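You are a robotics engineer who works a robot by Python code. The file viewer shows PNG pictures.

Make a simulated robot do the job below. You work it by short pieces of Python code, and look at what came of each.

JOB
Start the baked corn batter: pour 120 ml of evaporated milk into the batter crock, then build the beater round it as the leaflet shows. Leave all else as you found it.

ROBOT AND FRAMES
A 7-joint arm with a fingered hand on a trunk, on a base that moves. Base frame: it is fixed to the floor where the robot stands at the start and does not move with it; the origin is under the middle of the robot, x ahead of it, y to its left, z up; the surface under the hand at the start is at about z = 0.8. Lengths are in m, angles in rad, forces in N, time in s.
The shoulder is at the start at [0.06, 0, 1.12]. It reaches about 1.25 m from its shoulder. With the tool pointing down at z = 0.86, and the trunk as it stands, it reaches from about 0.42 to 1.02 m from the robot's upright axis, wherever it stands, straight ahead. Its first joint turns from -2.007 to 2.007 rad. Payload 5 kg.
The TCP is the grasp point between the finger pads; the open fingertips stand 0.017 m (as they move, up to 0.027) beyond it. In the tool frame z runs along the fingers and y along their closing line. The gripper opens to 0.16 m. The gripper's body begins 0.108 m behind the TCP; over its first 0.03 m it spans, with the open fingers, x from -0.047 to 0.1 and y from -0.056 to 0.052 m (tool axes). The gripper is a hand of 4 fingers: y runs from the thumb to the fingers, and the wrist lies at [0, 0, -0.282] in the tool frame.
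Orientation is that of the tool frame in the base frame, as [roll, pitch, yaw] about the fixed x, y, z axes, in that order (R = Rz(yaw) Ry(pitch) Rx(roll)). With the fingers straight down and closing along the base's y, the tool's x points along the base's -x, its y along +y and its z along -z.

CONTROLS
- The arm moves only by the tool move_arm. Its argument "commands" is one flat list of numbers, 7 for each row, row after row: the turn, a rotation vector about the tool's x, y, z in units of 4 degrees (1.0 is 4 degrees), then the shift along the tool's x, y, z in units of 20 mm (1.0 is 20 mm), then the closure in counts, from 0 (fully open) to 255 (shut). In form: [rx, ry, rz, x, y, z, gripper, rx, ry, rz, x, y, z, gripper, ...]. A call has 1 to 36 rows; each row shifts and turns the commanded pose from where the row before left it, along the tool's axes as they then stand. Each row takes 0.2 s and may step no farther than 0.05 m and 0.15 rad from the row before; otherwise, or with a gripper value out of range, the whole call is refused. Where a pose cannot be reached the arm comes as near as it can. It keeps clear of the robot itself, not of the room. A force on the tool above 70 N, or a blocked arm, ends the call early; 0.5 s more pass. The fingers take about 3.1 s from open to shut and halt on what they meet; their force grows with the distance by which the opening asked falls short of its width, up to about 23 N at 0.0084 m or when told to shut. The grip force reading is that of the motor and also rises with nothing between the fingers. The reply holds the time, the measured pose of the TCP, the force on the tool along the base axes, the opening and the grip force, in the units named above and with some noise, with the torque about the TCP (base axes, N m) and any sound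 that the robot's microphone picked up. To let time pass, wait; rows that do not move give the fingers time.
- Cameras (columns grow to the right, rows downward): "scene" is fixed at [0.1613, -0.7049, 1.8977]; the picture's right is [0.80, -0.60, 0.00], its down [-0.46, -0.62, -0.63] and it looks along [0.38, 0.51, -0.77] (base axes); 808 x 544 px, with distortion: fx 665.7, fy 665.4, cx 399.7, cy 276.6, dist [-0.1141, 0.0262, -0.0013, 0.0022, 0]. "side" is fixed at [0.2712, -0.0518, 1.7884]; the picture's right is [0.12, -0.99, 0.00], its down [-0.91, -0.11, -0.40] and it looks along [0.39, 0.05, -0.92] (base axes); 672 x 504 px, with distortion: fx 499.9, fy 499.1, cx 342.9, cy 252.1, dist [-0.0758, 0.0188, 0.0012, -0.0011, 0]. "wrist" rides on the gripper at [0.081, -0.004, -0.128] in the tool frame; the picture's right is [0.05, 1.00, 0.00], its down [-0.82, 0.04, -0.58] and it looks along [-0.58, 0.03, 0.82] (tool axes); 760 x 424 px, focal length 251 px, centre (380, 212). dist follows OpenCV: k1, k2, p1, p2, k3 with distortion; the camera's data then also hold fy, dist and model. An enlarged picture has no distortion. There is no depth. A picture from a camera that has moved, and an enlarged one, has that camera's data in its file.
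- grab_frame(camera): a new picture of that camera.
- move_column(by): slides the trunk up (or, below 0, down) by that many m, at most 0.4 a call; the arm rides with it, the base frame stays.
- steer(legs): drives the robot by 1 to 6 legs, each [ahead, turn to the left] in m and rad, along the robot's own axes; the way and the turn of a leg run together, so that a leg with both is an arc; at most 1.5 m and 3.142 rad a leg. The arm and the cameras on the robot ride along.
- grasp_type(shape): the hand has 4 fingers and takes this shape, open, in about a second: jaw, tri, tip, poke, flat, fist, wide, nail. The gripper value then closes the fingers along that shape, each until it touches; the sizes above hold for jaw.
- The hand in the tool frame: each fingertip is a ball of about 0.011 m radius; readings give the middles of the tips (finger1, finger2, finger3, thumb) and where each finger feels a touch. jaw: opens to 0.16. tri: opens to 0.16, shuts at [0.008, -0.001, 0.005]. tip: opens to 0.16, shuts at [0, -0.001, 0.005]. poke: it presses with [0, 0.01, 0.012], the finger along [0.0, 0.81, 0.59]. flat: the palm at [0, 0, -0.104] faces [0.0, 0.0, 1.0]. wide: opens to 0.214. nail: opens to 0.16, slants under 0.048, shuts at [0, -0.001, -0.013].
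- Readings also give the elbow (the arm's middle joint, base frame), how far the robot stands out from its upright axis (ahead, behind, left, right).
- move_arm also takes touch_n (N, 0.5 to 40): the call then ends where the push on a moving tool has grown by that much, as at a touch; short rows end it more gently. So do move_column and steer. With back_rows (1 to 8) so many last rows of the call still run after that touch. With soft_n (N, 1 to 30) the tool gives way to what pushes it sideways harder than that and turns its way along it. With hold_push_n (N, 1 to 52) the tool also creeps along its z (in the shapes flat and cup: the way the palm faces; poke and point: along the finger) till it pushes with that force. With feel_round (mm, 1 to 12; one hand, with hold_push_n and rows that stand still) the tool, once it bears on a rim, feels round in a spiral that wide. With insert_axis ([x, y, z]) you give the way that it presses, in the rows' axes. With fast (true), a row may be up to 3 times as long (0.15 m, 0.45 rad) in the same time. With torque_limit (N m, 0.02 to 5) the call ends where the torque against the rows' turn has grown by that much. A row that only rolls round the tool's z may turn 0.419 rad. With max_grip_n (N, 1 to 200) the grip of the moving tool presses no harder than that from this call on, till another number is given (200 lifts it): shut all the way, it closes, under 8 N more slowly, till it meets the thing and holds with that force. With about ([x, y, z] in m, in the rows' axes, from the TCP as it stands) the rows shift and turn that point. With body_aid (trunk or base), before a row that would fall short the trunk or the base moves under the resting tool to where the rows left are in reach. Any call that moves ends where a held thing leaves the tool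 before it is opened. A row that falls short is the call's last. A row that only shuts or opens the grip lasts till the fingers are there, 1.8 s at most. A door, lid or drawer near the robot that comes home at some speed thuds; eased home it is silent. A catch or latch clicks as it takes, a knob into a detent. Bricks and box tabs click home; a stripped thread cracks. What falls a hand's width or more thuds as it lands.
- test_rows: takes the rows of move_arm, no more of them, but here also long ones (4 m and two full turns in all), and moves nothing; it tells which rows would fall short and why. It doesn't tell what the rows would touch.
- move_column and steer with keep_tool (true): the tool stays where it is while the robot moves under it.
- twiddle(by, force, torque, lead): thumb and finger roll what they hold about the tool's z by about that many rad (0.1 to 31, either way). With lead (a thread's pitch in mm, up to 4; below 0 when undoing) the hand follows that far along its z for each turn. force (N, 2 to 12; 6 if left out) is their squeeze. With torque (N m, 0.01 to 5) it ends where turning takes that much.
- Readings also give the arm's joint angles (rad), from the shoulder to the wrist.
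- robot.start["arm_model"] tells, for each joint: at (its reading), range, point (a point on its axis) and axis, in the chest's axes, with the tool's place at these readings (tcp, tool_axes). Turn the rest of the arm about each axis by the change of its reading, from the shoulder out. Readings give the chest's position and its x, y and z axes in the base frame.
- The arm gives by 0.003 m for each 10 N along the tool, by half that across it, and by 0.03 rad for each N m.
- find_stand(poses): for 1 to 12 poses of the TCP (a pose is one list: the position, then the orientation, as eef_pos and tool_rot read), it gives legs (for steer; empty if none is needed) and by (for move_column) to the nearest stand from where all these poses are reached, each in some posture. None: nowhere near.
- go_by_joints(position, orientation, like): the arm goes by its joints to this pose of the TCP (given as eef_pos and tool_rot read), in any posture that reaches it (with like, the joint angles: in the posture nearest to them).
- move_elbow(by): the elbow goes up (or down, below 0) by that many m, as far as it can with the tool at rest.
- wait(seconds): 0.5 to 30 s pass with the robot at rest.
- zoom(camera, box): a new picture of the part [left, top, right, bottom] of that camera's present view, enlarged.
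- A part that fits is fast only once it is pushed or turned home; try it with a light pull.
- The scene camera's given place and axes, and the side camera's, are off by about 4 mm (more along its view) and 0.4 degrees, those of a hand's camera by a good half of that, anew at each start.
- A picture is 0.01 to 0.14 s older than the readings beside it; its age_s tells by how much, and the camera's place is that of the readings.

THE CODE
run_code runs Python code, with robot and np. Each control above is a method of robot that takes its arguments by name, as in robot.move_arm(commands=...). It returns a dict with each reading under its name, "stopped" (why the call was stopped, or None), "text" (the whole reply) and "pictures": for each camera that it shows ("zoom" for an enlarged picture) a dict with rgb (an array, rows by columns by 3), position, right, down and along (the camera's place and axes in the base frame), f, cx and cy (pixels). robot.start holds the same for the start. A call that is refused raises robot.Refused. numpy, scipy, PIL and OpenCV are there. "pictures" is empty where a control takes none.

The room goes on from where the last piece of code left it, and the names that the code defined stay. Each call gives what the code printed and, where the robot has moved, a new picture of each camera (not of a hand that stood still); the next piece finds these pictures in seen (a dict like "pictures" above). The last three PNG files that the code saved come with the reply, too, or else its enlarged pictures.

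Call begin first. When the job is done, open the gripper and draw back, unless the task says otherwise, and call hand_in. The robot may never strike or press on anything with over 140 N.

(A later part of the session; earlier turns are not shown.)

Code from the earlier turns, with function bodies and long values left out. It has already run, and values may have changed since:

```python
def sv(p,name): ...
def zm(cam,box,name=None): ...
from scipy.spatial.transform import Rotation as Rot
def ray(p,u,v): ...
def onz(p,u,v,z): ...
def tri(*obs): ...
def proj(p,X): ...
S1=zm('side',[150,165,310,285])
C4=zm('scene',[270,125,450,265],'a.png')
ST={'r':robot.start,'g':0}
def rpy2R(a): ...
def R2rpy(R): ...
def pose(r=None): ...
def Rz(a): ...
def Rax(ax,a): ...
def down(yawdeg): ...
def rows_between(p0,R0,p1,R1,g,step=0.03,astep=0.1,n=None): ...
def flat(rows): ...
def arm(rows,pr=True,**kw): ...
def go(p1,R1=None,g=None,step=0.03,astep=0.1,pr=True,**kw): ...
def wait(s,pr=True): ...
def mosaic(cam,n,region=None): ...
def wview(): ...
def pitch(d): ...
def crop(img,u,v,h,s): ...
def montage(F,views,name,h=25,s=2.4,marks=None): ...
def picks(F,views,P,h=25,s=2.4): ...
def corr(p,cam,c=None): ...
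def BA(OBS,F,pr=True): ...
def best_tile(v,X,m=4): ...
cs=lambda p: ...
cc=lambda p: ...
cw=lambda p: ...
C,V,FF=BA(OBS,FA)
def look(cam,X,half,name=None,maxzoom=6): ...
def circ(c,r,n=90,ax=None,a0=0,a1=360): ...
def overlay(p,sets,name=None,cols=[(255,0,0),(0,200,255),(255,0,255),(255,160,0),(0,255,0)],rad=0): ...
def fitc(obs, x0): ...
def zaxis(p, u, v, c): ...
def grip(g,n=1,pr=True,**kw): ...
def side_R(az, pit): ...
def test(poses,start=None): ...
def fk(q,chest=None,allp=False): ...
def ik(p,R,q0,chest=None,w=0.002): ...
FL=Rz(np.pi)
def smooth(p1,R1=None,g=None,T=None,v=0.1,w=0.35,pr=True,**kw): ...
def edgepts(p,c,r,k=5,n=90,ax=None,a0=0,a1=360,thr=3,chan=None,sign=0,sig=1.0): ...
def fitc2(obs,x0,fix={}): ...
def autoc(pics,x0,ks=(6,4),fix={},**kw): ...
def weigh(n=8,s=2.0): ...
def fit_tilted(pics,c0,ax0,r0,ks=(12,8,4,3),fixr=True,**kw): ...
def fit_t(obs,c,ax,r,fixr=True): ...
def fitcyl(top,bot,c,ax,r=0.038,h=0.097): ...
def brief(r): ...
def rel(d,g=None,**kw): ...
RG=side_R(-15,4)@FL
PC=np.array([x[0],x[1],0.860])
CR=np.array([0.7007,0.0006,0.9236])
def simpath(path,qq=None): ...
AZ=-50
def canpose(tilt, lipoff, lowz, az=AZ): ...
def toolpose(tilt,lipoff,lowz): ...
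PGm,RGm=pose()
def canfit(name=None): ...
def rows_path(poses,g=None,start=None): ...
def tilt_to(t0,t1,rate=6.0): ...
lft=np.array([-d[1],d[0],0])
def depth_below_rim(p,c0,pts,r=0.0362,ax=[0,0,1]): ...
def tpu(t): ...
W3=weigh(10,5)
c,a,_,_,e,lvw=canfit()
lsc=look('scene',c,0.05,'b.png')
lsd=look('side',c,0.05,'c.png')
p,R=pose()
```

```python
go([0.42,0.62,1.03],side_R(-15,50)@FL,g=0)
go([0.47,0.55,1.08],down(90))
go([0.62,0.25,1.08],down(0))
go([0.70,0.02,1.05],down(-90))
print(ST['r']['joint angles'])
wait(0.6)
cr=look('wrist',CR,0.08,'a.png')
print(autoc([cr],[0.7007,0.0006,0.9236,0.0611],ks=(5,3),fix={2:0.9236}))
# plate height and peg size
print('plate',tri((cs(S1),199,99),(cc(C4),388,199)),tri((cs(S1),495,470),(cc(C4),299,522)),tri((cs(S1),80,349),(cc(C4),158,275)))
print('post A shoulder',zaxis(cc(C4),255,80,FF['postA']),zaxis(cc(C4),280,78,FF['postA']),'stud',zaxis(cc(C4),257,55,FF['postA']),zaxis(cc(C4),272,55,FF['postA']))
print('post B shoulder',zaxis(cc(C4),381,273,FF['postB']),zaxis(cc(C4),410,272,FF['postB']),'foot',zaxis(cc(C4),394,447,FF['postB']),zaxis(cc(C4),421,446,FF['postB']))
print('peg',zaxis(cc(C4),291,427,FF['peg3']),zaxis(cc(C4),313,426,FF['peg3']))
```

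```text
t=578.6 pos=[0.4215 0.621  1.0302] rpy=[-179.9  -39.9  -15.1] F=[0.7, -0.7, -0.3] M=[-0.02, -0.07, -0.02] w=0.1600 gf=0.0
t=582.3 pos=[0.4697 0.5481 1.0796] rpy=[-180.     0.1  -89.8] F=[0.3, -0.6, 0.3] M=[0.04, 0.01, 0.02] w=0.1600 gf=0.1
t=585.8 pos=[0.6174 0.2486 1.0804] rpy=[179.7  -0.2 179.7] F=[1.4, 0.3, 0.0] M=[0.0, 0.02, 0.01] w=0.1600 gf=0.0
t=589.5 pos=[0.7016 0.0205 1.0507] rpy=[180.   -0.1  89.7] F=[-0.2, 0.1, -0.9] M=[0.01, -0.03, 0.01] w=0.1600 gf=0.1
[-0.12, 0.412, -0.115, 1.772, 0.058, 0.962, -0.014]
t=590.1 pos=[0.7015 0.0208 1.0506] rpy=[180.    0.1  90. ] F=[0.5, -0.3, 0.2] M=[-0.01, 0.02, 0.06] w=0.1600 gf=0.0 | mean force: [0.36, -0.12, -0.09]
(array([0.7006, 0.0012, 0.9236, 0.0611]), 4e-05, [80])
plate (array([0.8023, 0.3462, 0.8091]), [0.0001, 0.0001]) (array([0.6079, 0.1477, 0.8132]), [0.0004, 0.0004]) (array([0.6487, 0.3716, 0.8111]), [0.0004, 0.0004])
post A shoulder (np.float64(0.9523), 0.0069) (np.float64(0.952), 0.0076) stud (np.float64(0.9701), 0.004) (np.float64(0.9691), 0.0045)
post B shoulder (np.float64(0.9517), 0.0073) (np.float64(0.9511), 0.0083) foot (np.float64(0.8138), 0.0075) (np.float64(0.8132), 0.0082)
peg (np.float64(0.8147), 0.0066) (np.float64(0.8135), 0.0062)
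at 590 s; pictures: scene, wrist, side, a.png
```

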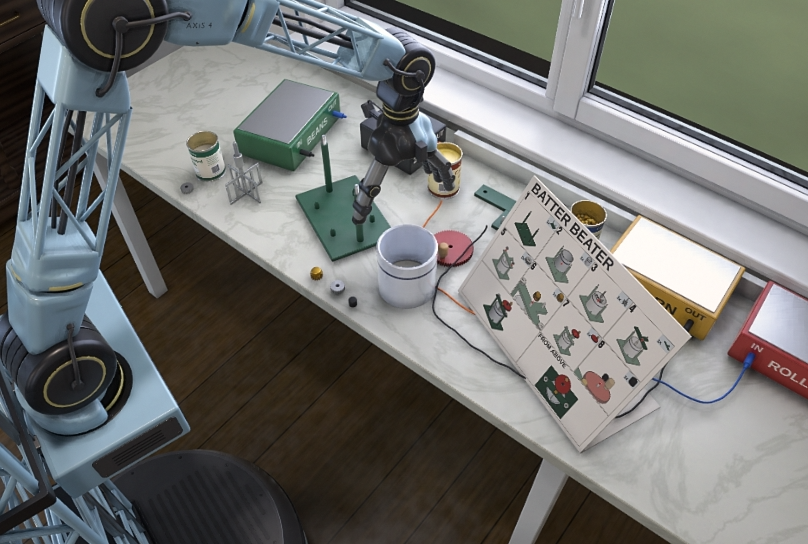

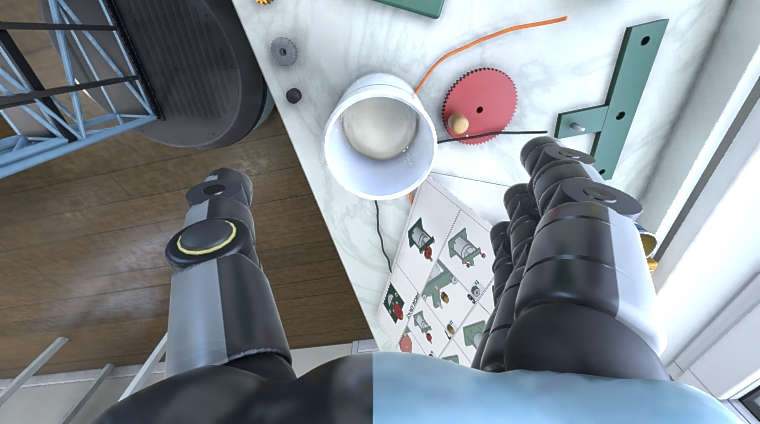

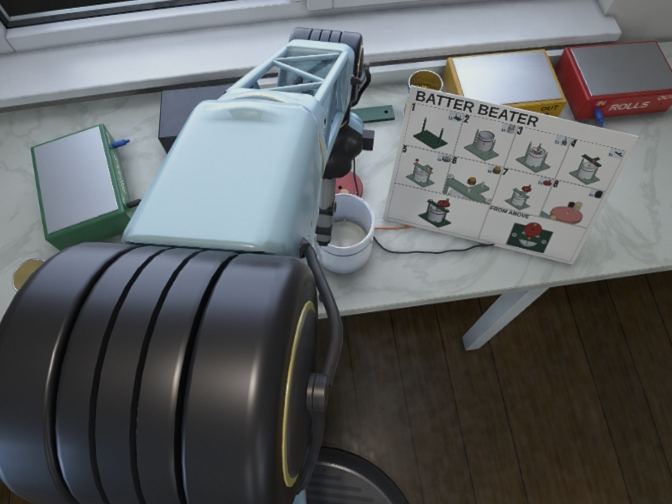

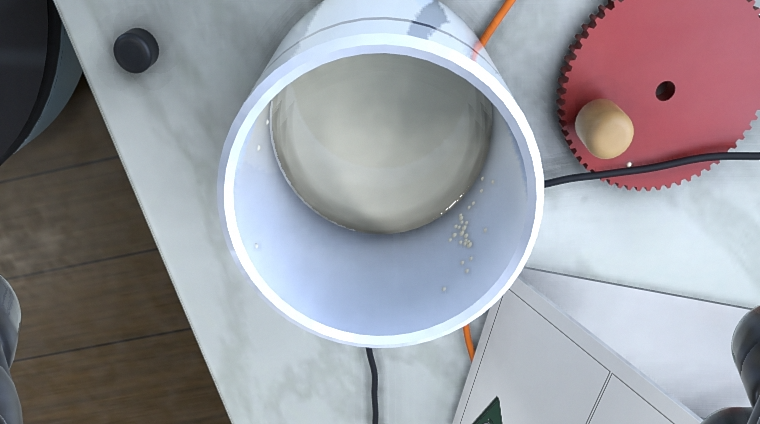

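```python
def settle(p1,R1=None,tol=0.0004,it=3,g=None):
    R1=pose()[1] if R1 is None else R1
    for i in range(it):
        r=wait(0.5,False); p,R=pose(); e=np.array(p1)-p; er=np.linalg.norm(Rot.from_matrix(R.T@R1).as_rotvec())
        if np.linalg.norm(e)<tol and er<0.004: break
        go(p1,R1,g,pr=False)
    else: r=wait(0.5,False)
    print(brief(r))
RC=down(-90)
smooth([CR[0],CR[1],0.96],RC,v=0.08)
go([CR[0],CR[1],0.897],RC,step=0.01,touch_n=6)
settle([CR[0],CR[1],0.897],RC,tol=0.001)
r=arm([[0,0,0,0,0,0,g] for g in (30,45,55,62,70,80,100,130)]+[[0,0,0,0,0,0,130]]*2)
print(r['fingertips'])
PGc,RGc=pose()
smooth(PGc+[0,0,0.02],None,v=0.02)
wait(2)
look('scene',[0.70,0.0,0.87],0.12,'b.png');
```

```text
t=592.5 pos=[0.7011 0.0007 0.9597] rpy=[180.    0.1  90. ] F=[-0.3, -0.4, 0.8] M=[0.01, 0.02, 0.0] w=0.1600 gf=0.1
t=595.6 pos=[0.6972 0.0003 0.8977] rpy=[180.    0.1  90. ] F=[0.0, 0.5, 0.2] M=[0.01, 0.01, -0.01] w=0.1600 gf=0.0
t=599.1 pos=[0.7006 0.0013 0.896 ] rpy=[180.    0.1  90. ] F=[-0.3, 0.6, 0.5] M=[-0.01, -0.02, 0.03] w=0.1600 gf=0.0 | mean force: [-0.09, 0.03, -0.04]
t=603.2 pos=[0.7003 0.0012 0.8963] rpy=[180.    0.1  90. ] F=[-1.9, 0.7, 0.2] M=[0.0, -0.06, 0.03] w=0.1127 gf=23.0 | mean force: [-1.05, -0.11, -0.04] | touch: [[0.0279, 0.0563, 0.0067], [-0.0013, 0.0627, 0.0062], [-0.0259, 0.0568, 0.0067], [0.0005, -0.0592, 0.0054]]
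[[0.0306, 0.0632, 0.0068], [-0.0006, 0.0709, 0.0059], [-0.0299, 0.0639, 0.0071], [-0.0003, -0.0684, 0.0055]]
t=605.2 pos=[ 0.702  -0.0001  0.9149] rpy=[-180.     0.1   90. ] F=[0.4, -1.2, -8.1] M=[0.0, 0.05, -0.02] w=0.1127 gf=23.2 | touch: [[0.0272, 0.0562, 0.0066], [-0.0008, 0.0629, 0.0061], [-0.0257, 0.057, 0.0068], [0.0002, -0.0593, 0.0061]]
t=607.2 pos=[ 0.702  -0.      0.9147] rpy=[-180.     0.1   90. ] F=[-0.3, 0.3, -9.0] M=[0.0, 0.03, 0.01] w=0.1127 gf=23.1 | mean force: [-0.01, -0.01, -8.27] | touch: [[0.0266, 0.0564, 0.0072], [-0.0016, 0.0628, 0.0057], [-0.0262, 0.0559, 0.0072], [0.0018, -0.0595, 0.0049]]
at 607 s; pictures: scene, wrist, side, b.png
```

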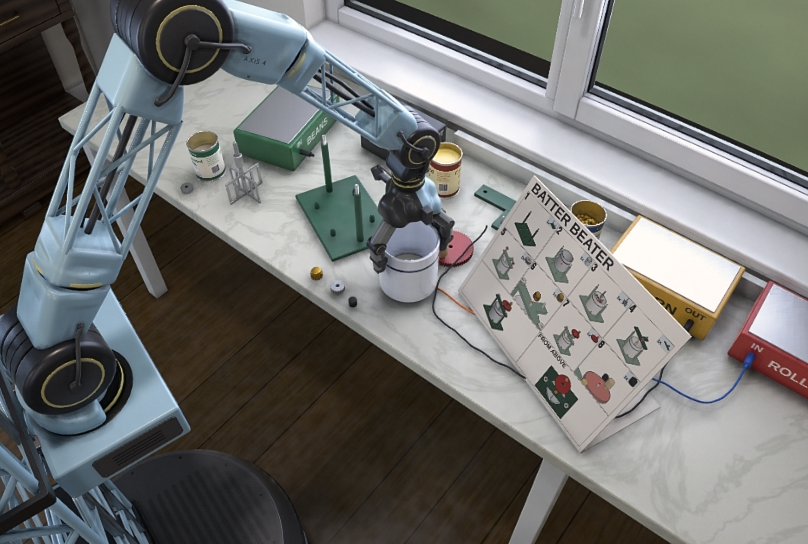

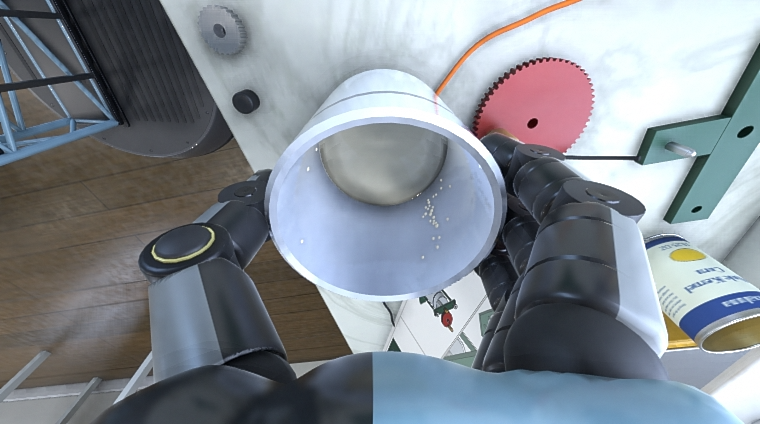

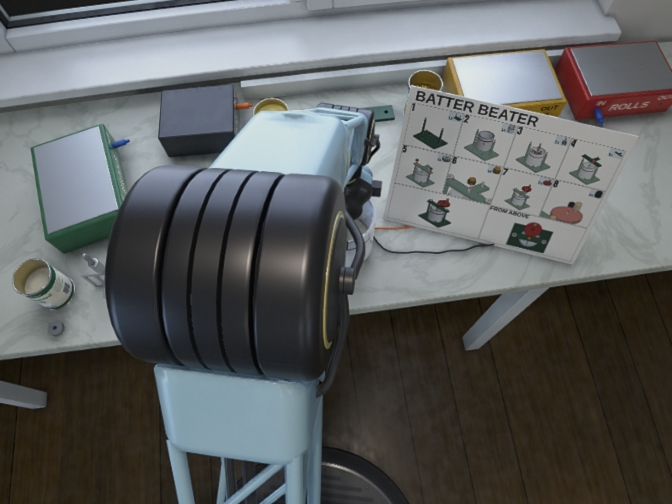

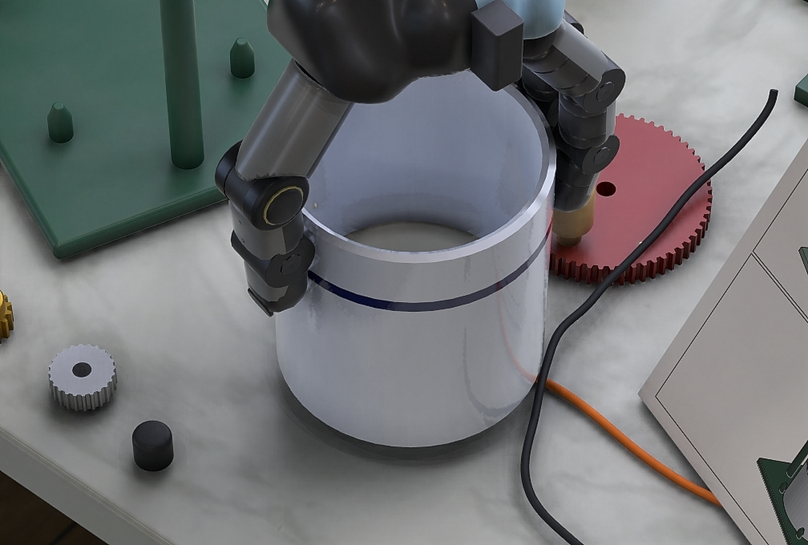

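```python
BC=np.array([0.7049,0.2474]); RB=down(-100)
smooth([CR[0],CR[1],1.105],RC,v=0.07)
smooth([BC[0],BC[1],1.105],RB,v=0.07)
smooth([BC[0],BC[1],0.945],RB,v=0.06)
wait(0.6)
p,R=pose()
cr=look('wrist',p+[0,0,0.027],0.08,'a.png'); sc=look('scene',[BC[0],BC[1],0.89],0.11,'b.png')
c,a,r_,e=fit_tilted([cr],p+[0,0,0.0273],[0,0,1],0.0611,ks=(12,6,3)); print(c,a,e,c-p)
print(autoc([cr],list(c)+[0.0611],ks=(5,3)))
```

```text
t=612.0 pos=[ 0.6996 -0.0001  1.1058] rpy=[-180.     0.1   90. ] F=[-0.5, 0.3, -9.5] M=[0.03, 0.07, 0.03] w=0.1126 gf=23.7 | touch: [[0.0279, 0.0555, 0.0075], [-0.0011, 0.0635, 0.0058], [-0.0258, 0.0575, 0.0072], [0.0012, -0.0586, 0.0053]]
t=618.7 pos=[0.7057 0.2467 1.1066] rpy=[-179.9   -0.3   80.2] F=[-0.1, -0.2, -8.3] M=[-0.01, 0.01, -0.01] w=0.1126 gf=22.9 | touch: [[0.026, 0.0561, 0.0067], [-0.0012, 0.0629, 0.0062], [-0.0264, 0.0564, 0.0069], [0.0014, -0.0591, 0.0055]]
t=623.3 pos=[0.7043 0.2468 0.9442] rpy=[-179.9    0.3   79.6] F=[0.0, -0.5, -7.9] M=[-0.02, 0.03, 0.0] w=0.1126 gf=23.2 | touch: [[0.0268, 0.0553, 0.0067], [-0.0008, 0.0628, 0.0056], [-0.0265, 0.0561, 0.0074], [0.0015, -0.0595, 0.005]]
t=623.9 pos=[0.7049 0.2471 0.9444] rpy=[-179.8    0.3   79.8] F=[0.3, 0.0, -8.9] M=[-0.01, 0.02, 0.04] w=0.1126 gf=23.2 | mean force: [0.33, -0.03, -8.92] | touch: [[0.0268, 0.0555, 0.0066], [-0.0009, 0.0633, 0.0059], [-0.0256, 0.057, 0.0067], [0.0007, -0.0589, 0.0047]]
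[0.708  0.2461 0.9723] [0.0053 0.004  1.    ] 0.0001029205691546603 [ 0.0031 -0.001   0.0279]
(array([0.7161, 0.33  , 1.074 , 0.    ]), 0.0, [77])
at 624 s; pictures: scene, wrist, side, a.png, b.png
```

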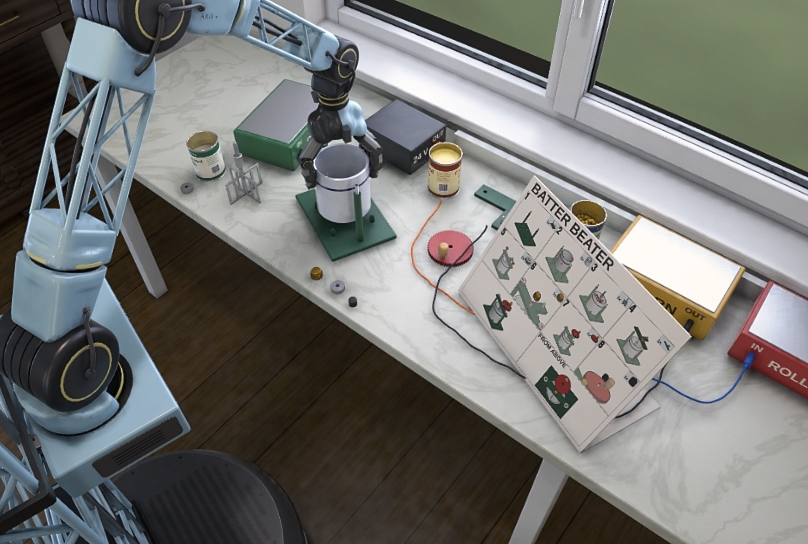

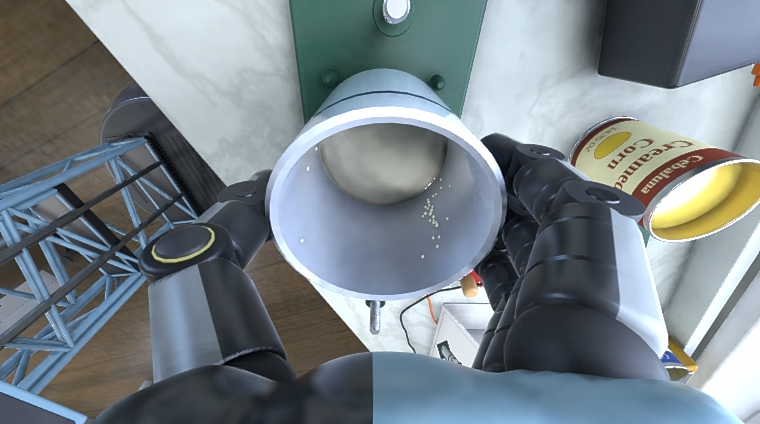

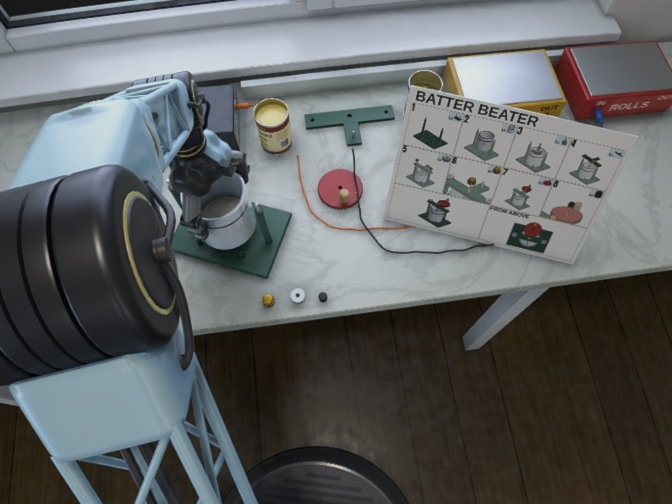

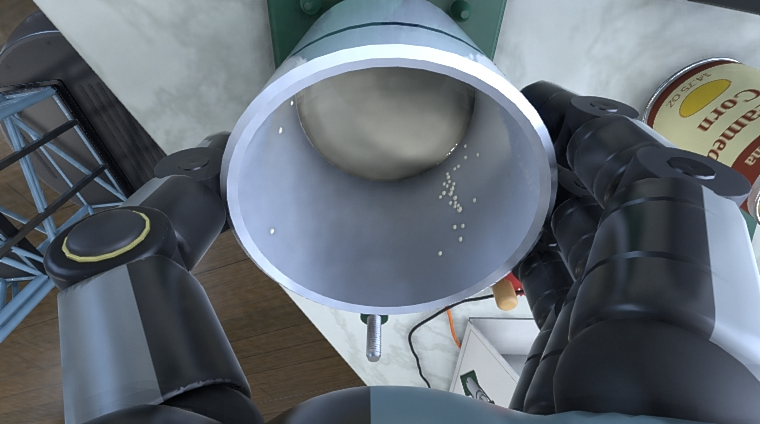

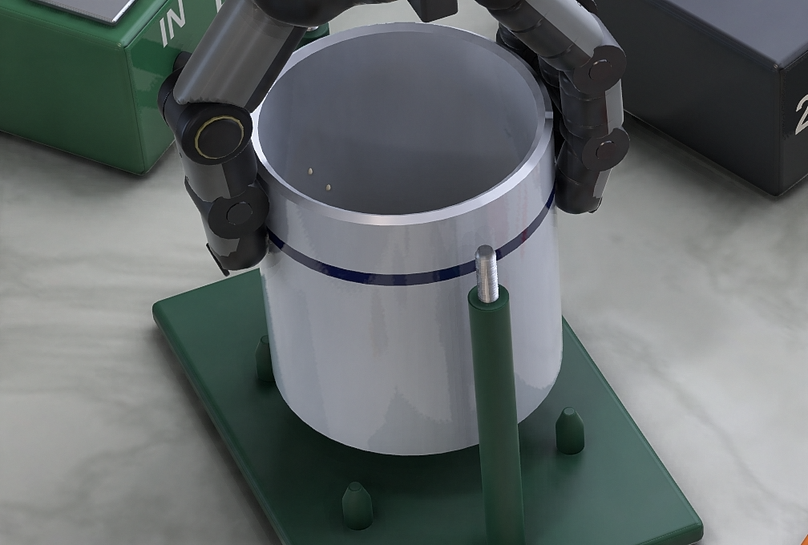

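```python
full=cw(seen['wrist'])
print(onz(cr,373,357,0.9785),FF['postB'],onz(full,396,9,0.9785),FF['postA'])
print(autoc([sc],list(c)+[0.0611],ks=(5,3),fix={2:c[2]}))
off=np.array([0.0024,-0.0008])
tgt=np.array([BC[0]-off[0],BC[1]-off[1],0.936])
go(tgt,RB); settle(tgt,RB,tol=0.0006)
r=go([tgt[0],tgt[1],0.903],RB,step=0.002,touch_n=5)
wait(0.6)
look('scene',[BC[0],BC[1],0.87],0.11,'b.png');
```

```text
[0.6901 0.1595 0.9785] [0.6891 0.1589 0.9784] [0.7213 0.3348 0.9785] [0.7204 0.3362 0.9785]
(array([0.7071, 0.2464, 0.9723, 0.0607]), 0.00015, [74])
t=624.6 pos=[0.7034 0.2488 0.937 ] rpy=[-180.     0.1   79.8] F=[-0.6, 0.6, -7.8] M=[0.0, 0.01, -0.03] w=0.1126 gf=23.2 | touch: [[0.0265, 0.0561, 0.007], [-0.0012, 0.0629, 0.006], [-0.0264, 0.0575, 0.0073], [0.0012, -0.0595, 0.0041]]
t=625.1 pos=[0.7024 0.2483 0.9357] rpy=[-180.     0.1   79.8] F=[0.6, 0.3, -7.9] M=[0.01, 0.0, 0.0] w=0.1126 gf=22.7 | mean force: [0.0, 0.23, -8.01] | touch: [[0.0273, 0.0562, 0.0072], [-0.0011, 0.0629, 0.0062], [-0.0258, 0.0578, 0.0072], [0.0012, -0.0589, 0.0043]]
t=628.9 pos=[0.7039 0.2484 0.9109] rpy=[179.9   0.1  80. ] F=[0.3, 0.5, -7.1] M=[0.02, -0.01, -0.01] w=0.1125 gf=23.1 STOP:stopped in row 16: the force on the tool changed by as much as was asked; the commanded pose now lies on the r | touch: [[0.0266, 0.0572, 0.0069], [-0.0009, 0.0632, 0.0056], [-0.0257, 0.0569, 0.0067], [0.001, -0.0592, 0.0051]]
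t=629.5 pos=[0.7039 0.2484 0.911 ] rpy=[179.9   0.1  80. ] F=[0.0, -1.1, -7.1] M=[-0.02, -0.04, 0.02] w=0.1125 gf=23.0 | mean force: [-0.37, 0.22, -6.83] | touch: [[0.0263, 0.0561, 0.0076], [-0.0011, 0.0626, 0.0061], [-0.026, 0.057, 0.0067], [0.0017, -0.0595, 0.0047]]
at 630 s; pictures: scene, wrist, side, b.png
```

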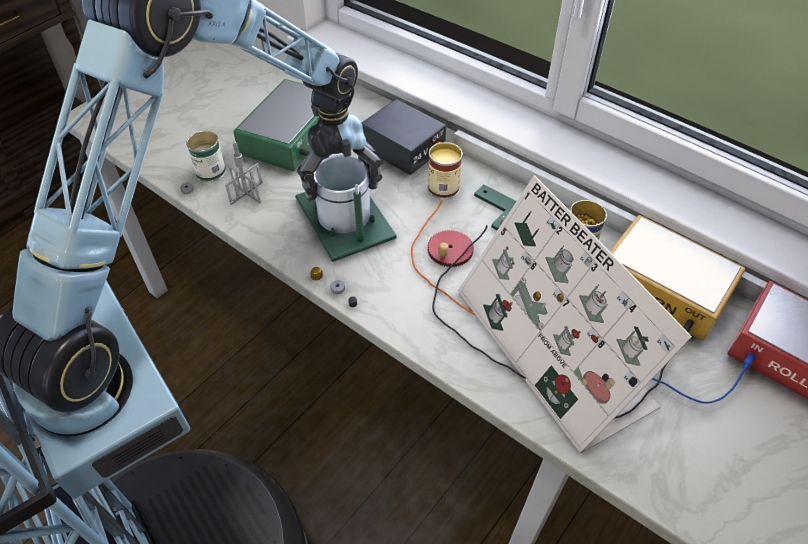

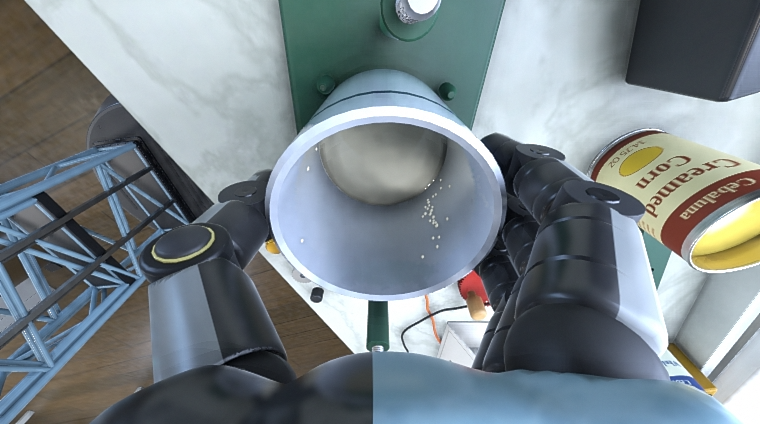

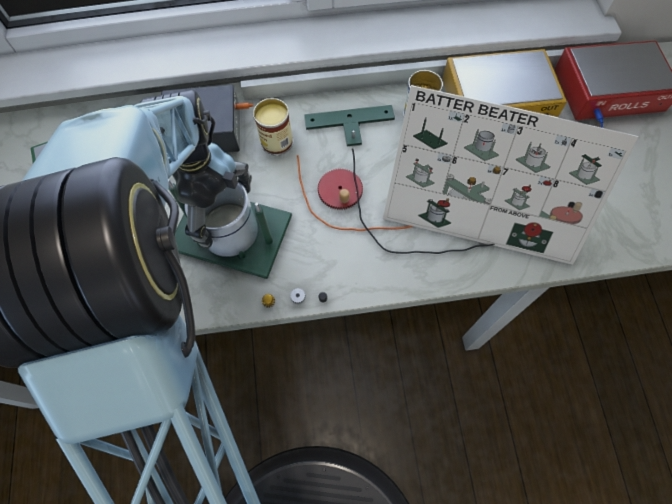

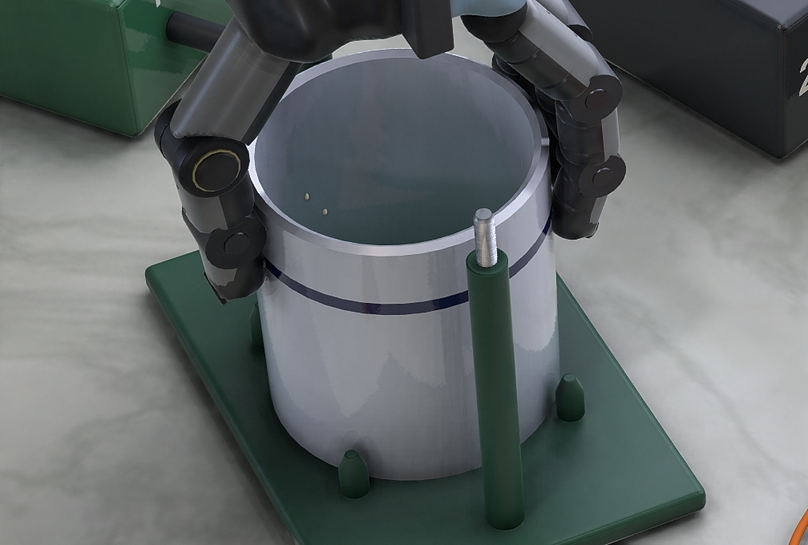

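```python
rel([-0.0005,0,-0.0022]); wait(0.6)
arm([[0,0,0,0,0,0,g] for g in (90,78,72,66,60,50,30,0)])
p,R=pose(); smooth([p[0],p[1],1.04],RB,v=0.08)
wait(0.6)
cr=look('wrist',[BC[0],BC[1],0.92],0.11,'a.png'); sc=look('scene',[BC[0],BC[1],0.88],0.11,'b.png')
print(fit_tilted([cr,sc],[BC[0],BC[1],0.9356],[0,0,1],0.0611,ks=(8,4,3)))
```

```text
t=630.2 pos=[0.7034 0.2483 0.9107] rpy=[179.8   0.1  80.1] F=[0.4, 1.4, -3.2] M=[-0.03, -0.08, 0.01] w=0.1125 gf=22.9 | touch: [[0.0274, 0.0566, 0.0073], [-0.0009, 0.0626, 0.0056], [-0.0255, 0.0566, 0.0067], [0.0012, -0.0579, 0.0049]]
t=630.8 pos=[0.7035 0.2482 0.9107] rpy=[179.6   0.1  80.1] F=[1.1, 0.9, -1.1] M=[0.0, -0.12, 0.04] w=0.1126 gf=23.4 | mean force: [1.04, 1.29, -2.67] | touch: [[0.027, 0.0558, 0.0062], [-0.0012, 0.0639, 0.0067], [-0.0263, 0.0566, 0.0073], [0.0005, -0.0582, 0.005]]
t=635.0 pos=[0.7035 0.2481 0.9107] rpy=[179.6   0.1  80.1] F=[0.2, -0.5, 0.2] M=[0.03, 0.02, 0.04] w=0.1599 gf=0.0 | mean force: [0.13, 0.05, -1.44]
t=638.0 pos=[0.7027 0.248  1.0362] rpy=[179.9  -0.2  80. ] F=[-0.8, 0.2, 0.0] M=[0.02, 0.0, 0.01] w=0.1599 gf=0.0
t=638.6 pos=[0.7028 0.2481 1.036 ] rpy=[179.9  -0.2  80. ] F=[-0.2, -0.2, -0.6] M=[-0.04, 0.01, -0.02] w=0.1599 gf=0.0 | mean force: [0.19, -0.01, -0.18]
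(array([0.7042, 0.248 , 0.9378]), array([0.0024, 0.0045, 1.    ]), 0.0611, 0.00011252688696482618)
at 639 s; pictures: scene, wrist, side, a.png, b.png
```

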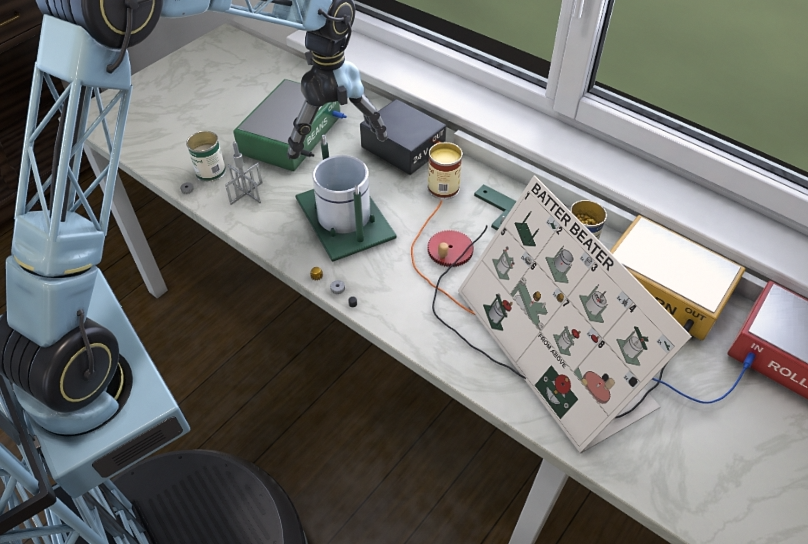

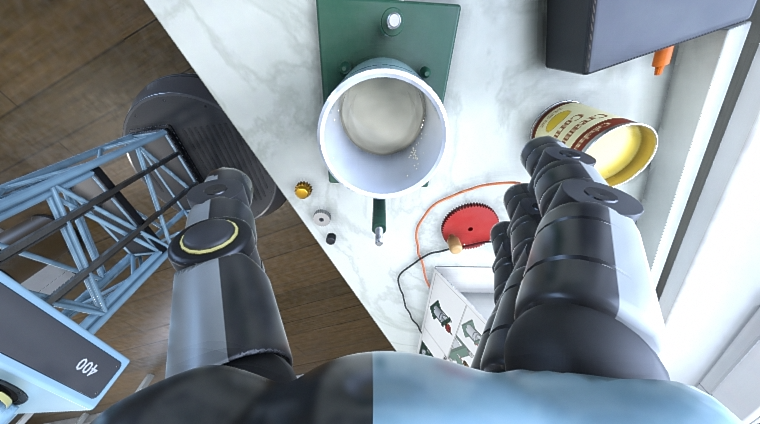

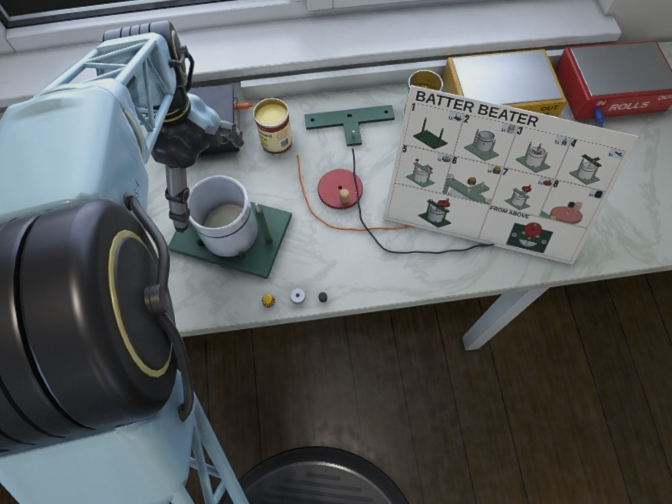

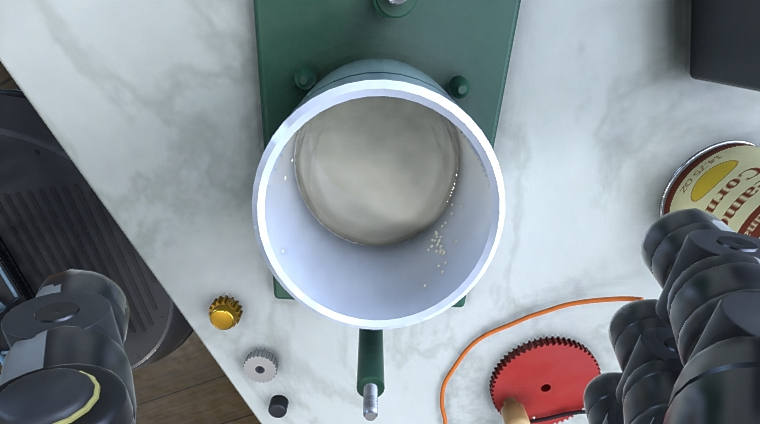

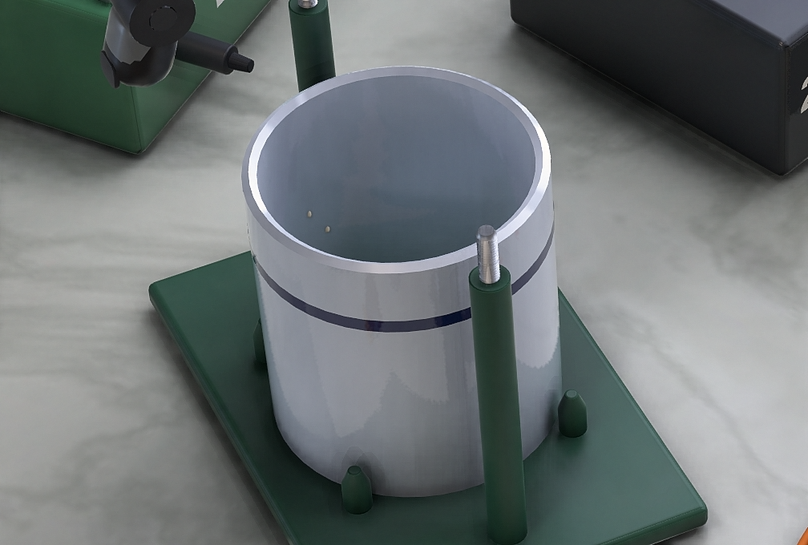

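```python
smooth([0.62,0.36,1.10],down(-45),v=0.12,w=0.5)
def shape(s):
    r=robot.grasp_type(shape=s); ST['r']=r; ST['g']=0; print(brief(r),r['fingertips']); return r
for s,nm in (('tri','a.png'),('tip','b.png'),('nail','c.png')):
    shape(s)
    for g in (160,200,225): 
        r=grip(g,2,False); print(s,g,r['gripper_width'],r['fingertips'])
    p,R=pose(); look('scene',p+[0,0,0.04],0.1,nm)
```

```text
t=642.0 pos=[0.6202 0.3597 1.1008] rpy=[-179.9    0.1  134.7] F=[-0.2, 0.0, -0.5] M=[-0.01, -0.02, 0.02] w=0.1599 gf=0.0
t=642.9 pos=[0.6204 0.3597 1.1007] rpy=[-179.9    0.   134.7] F=[0.2, -0.5, 0.6] M=[-0.02, -0.01, 0.03] w=0.1599 gf=0.1 [[0.0301, 0.0913, 0.006], [0.0001, 0.0901, 0.0074], [-0.0294, 0.1167, -0.0066], [0.0002, -0.0927, 0.0033]]
tri 160 0.0603 [[0.0301, 0.0403, 0.0065], [0.0005, 0.0401, 0.0056], [-0.0302, 0.1205, -0.0106], [0.0002, -0.0434, 0.0041]]
tri 200 0.0346 [[0.0303, 0.0284, 0.0058], [0.0004, 0.0277, 0.0076], [-0.0293, 0.1226, -0.0128], [0.0006, -0.0306, 0.0032]]
tri 225 0.0173 [[0.0292, 0.0166, 0.0052], [0.0, 0.017, 0.0063], [-0.0296, 0.1221, -0.012], [-0.0001, -0.019, 0.0033]]
t=650.1 pos=[0.6204 0.3597 1.1007] rpy=[-179.9    0.   134.7] F=[0.1, -0.6, -0.9] M=[0.02, 0.0, 0.0] w=0.1594 gf=0.1 [[0.0305, 0.1206, -0.0119], [0.0003, 0.0892, 0.0064], [-0.03, 0.1243, -0.0152], [0.0004, -0.0882, 0.0052]]
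tip 160 0.0592 [[0.0296, 0.1246, -0.0157], [-0.0006, 0.0403, 0.0069], [-0.0297, 0.1244, -0.0142], [0.0003, -0.0433, 0.0036]]
tip 200 0.0346 [[0.0296, 0.1246, -0.0157], [-0.0005, 0.0276, 0.0071], [-0.0299, 0.1219, -0.0124], [-0.0001, -0.0301, 0.0047]]
tip 225 0.0181 [[0.0296, 0.1246, -0.0157], [-0.0006, 0.0197, 0.0058], [-0.0302, 0.1204, -0.0111], [-0.0008, -0.023, 0.0041]]
t=656.5 pos=[0.6204 0.3597 1.1007] rpy=[-179.9    0.   134.7] F=[1.2, 0.4, -1.0] M=[-0.02, -0.02, 0.0] w=0.1598 gf=0.0 [[0.0298, 0.1228, -0.0136], [0.0003, 0.0891, 0.0067], [-0.0307, 0.118, -0.0089], [0.0004, -0.0896, 0.006]]
nail 160 0.0591 [[0.0298, 0.1228, -0.0136], [-0.0004, 0.0398, -0.0029], [-0.0301, 0.1243, -0.0153], [0.0002, -0.0409, -0.0054]]
nail 200 0.0321 [[0.0292, 0.1194, -0.0114], [0.0001, 0.0209, -0.0134], [-0.0295, 0.121, -0.0119], [0.0006, -0.0277, -0.0151]]
nail 225 0.0185 [[0.0297, 0.1245, -0.0139], [0.0007, 0.0185, -0.0115], [-0.03, 0.1253, -0.0154], [-0.0011, -0.0222, -0.0127]]
at 663 s; pictures: scene, wrist, side, a.png, b.png, c.png
```

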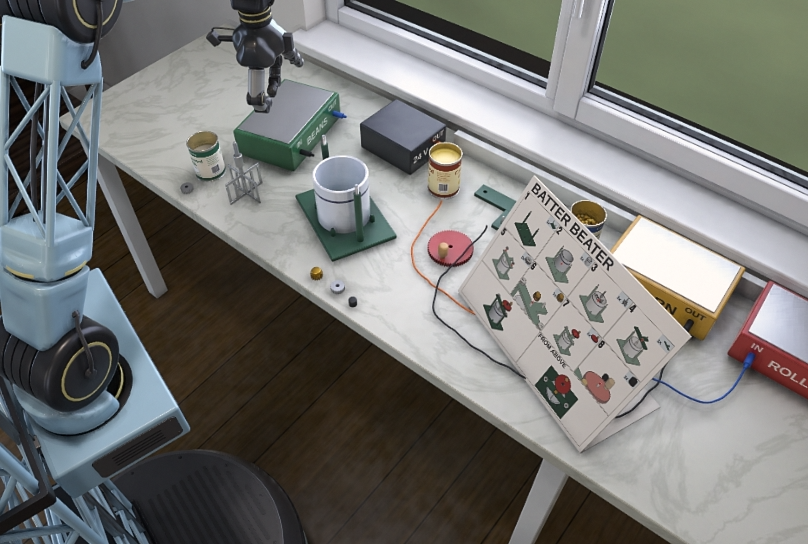

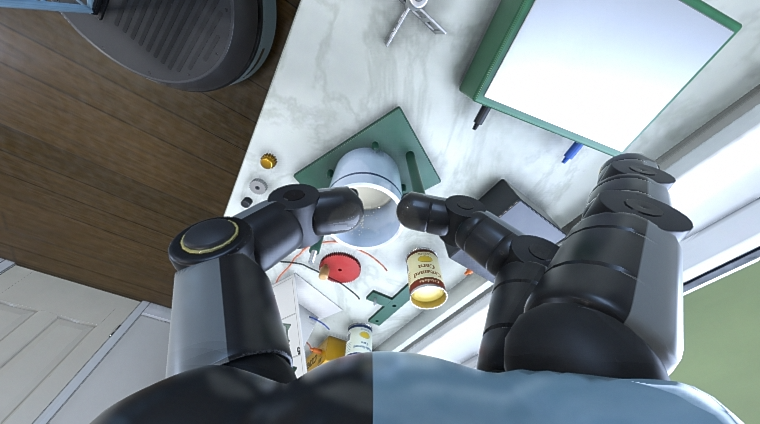

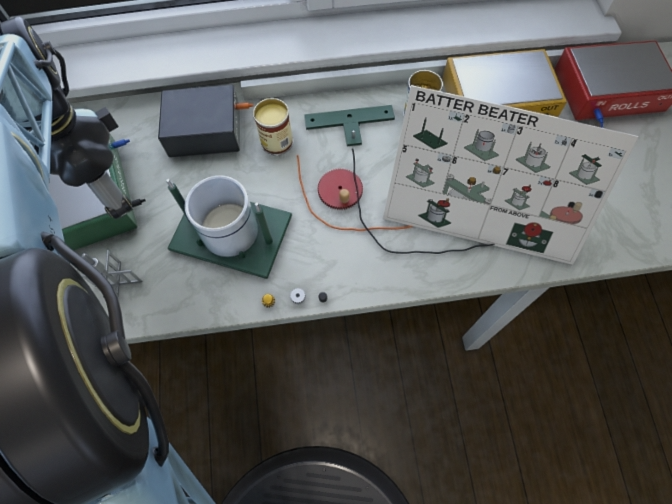

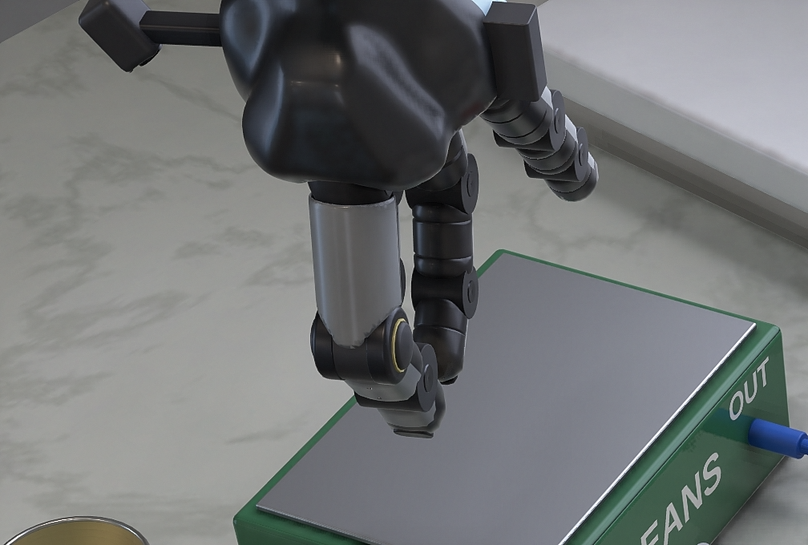

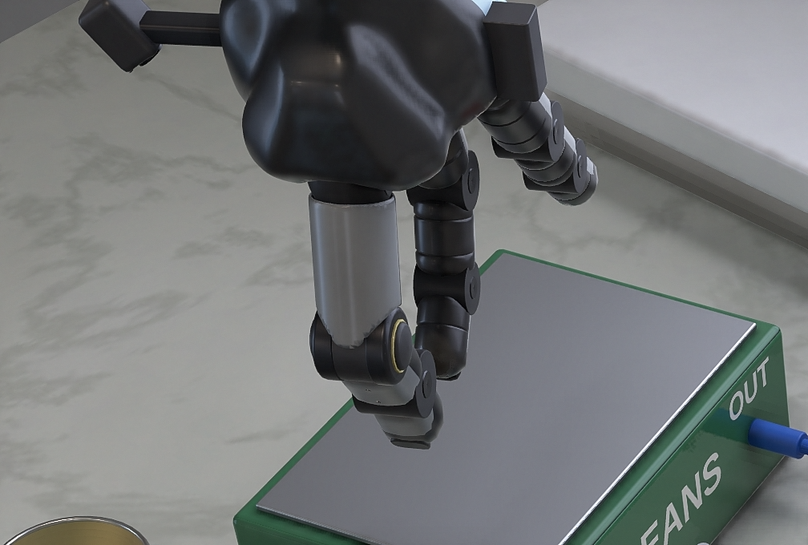

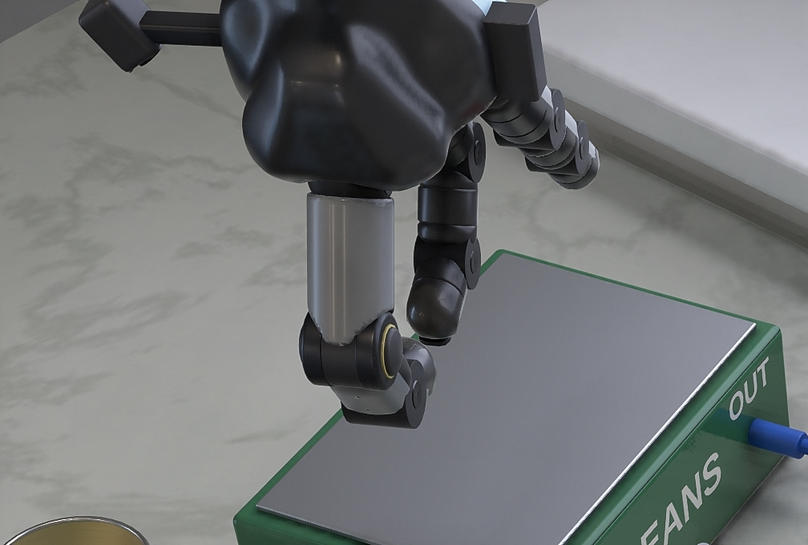

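```python
print('box top',zaxis(cc(C4),137,82,[0.6932,0.4606]))
shape('tip')
BT=np.array([0.5598,0.4622,0.9583])
smooth([BT[0],BT[1],1.0],RB,g=150,v=0.1,w=0.5)
wait(0.6)
b1=look('wrist',BT-[0,0,0.03],0.05,'a.png')
b2=look('scene',BT-[0,0,0.03],0.08,'b.png')
print(proj(b1,BT),proj(b2,BT))
```

```text
box top (np.float64(0.8813), 0.0028)
t=663.5 pos=[0.6204 0.3597 1.1007] rpy=[-179.9    0.   134.7] F=[-0.7, -0.3, -0.8] M=[0.0, -0.02, 0.01] w=0.1596 gf=0.0 [[0.03, 0.1251, -0.0152], [0.0, 0.0876, 0.007], [-0.03, 0.1253, -0.0154], [0.0, -0.0896, 0.006]]
t=667.0 pos=[0.5574 0.463  1.0016] rpy=[-179.8    0.2   80.3] F=[0.0, -0.9, 0.5] M=[-0.03, 0.02, -0.02] w=0.0664 gf=0.1
t=667.6 pos=[0.5575 0.463  1.0016] rpy=[-179.8    0.2   80.4] F=[-0.8, 0.3, -0.1] M=[0.01, 0.01, -0.03] w=0.0664 gf=0.1 | mean force: [-0.02, 0.16, 0.18]
[[380.0444 267.0602]] [[395.1927 214.1535]]
at 668 s; pictures: scene, wrist, side, a.png, b.png
```

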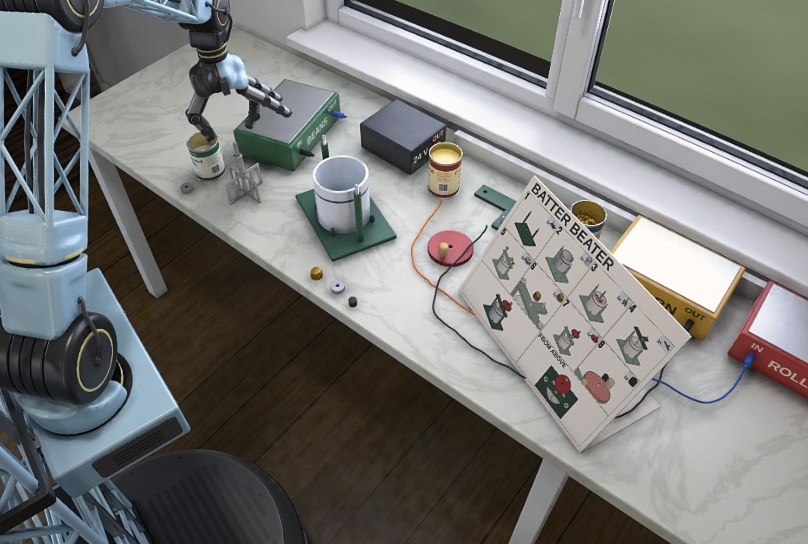

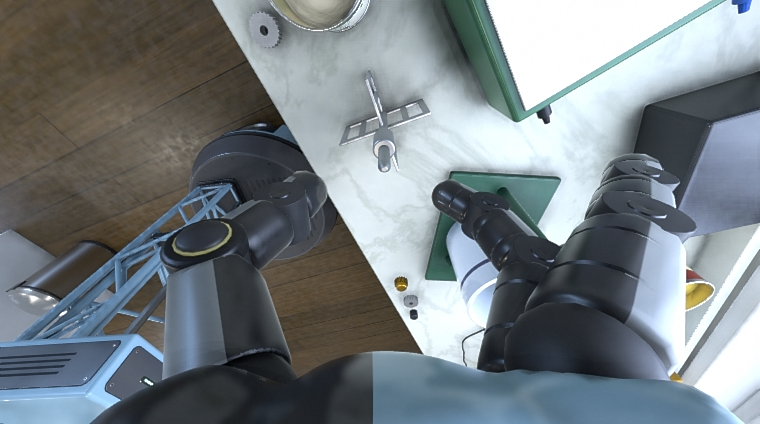

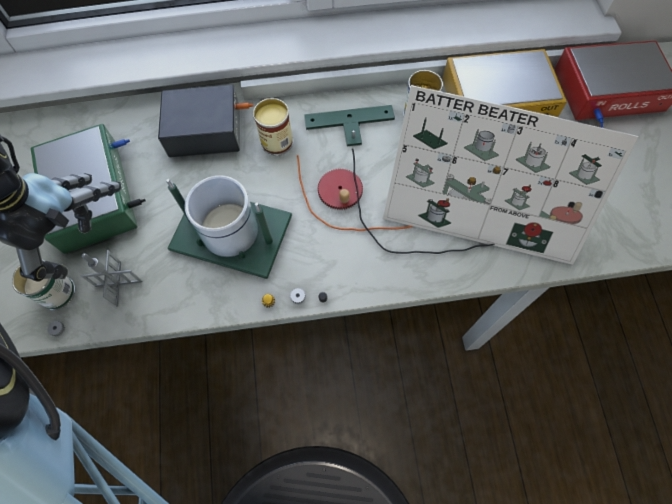

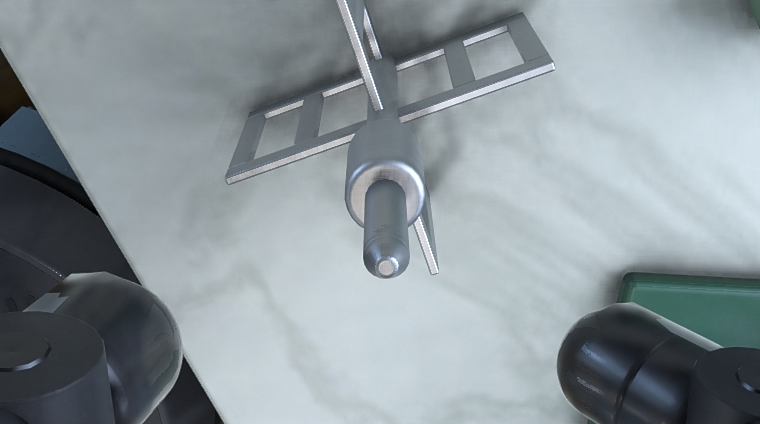

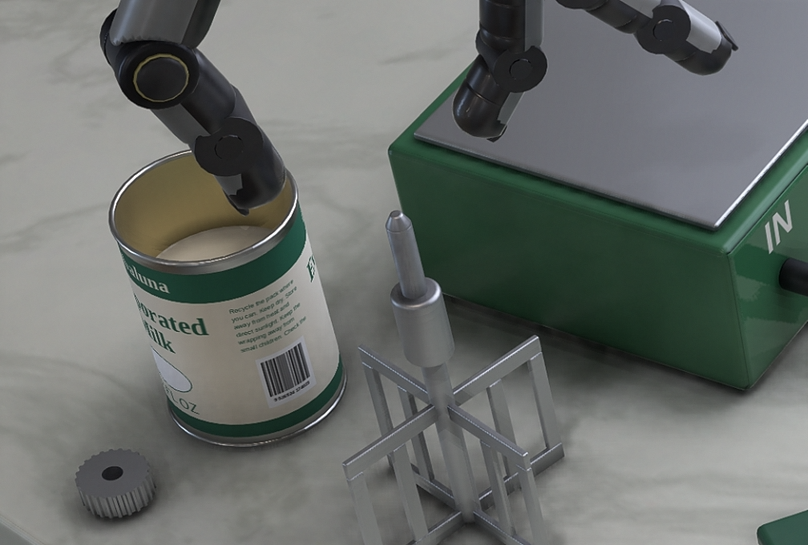

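```python
Bw=onz(b1,386,267,0.9583); print(Bw)
G=np.array([Bw[0],Bw[1],0.913])+0.001*RB[:,1]
smooth(G,RB,g=170,v=0.05); settle(G,RB,tol=0.0006)
b1=look('wrist',G,0.04,'a.png'); 
r=arm([[0,0,0,0,0,0,g] for g in (200,212,220,228,240,255)]+[[0,0,0,0,0,0,255]]*2,max_grip_n=14)
print(r['fingertips'])
PGb,RGb=pose()
smooth(PGb+[0,0,0.025],None,v=0.02)
wait(2)
b1=look('wrist',G+[0,0,0.025],0.06,'b.png'); b2=look('scene',G,0.1,'c.png')
```

```text
[0.561  0.4621 0.9583]
t=671.0 pos=[0.5635 0.4624 0.9127] rpy=[-179.9   -0.2   79.9] F=[-0.4, 0.5, -0.1] M=[-0.02, 0.01, -0.01] w=0.0533 gf=0.0
t=674.9 pos=[0.5595 0.4619 0.9121] rpy=[-179.9   -0.1   80. ] F=[0.1, 0.3, 1.2] M=[0.01, 0.0, 0.02] w=0.0533 gf=0.1 | mean force: [0.07, -0.05, -0.26]
t=678.6 pos=[0.5595 0.4619 0.9118] rpy=[-180.    -0.1   80. ] F=[0.2, 1.0, -0.5] M=[0.02, 0.04, 0.01] w=0.0181 gf=14.3 | mean force: [0.02, -0.05, -0.02] | touch: [None, [-0.0002, 0.0089, 0.0047], None, [-0.0008, -0.0114, 0.0039]]
[[0.0301, 0.1001, 0.0017], [0.0003, 0.0157, 0.0053], [-0.0308, 0.0968, 0.0041], [0.0002, -0.0205, 0.0041]]
t=680.9 pos=[0.5612 0.4627 0.9378] rpy=[-180.    -0.1   80. ] F=[-0.5, -0.4, -1.7] M=[-0.01, 0.01, 0.0] w=0.0176 gf=14.1 | touch: [None, [0.0005, 0.0079, 0.0061], None, [-0.0005, -0.0105, 0.0035]]
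t=682.9 pos=[0.5612 0.4626 0.9377] rpy=[-179.9   -0.1   80. ] F=[0.0, 0.1, -1.6] M=[0.01, 0.03, -0.05] w=0.0176 gf=14.5 | mean force: [0.02, 0.07, -1.94] | touch: [None, [-0.0004, 0.0092, 0.0055], None, [-0.0013, -0.0109, 0.0045]]
at 683 s; pictures: scene, wrist, side, a.png, b.png, c.png
```

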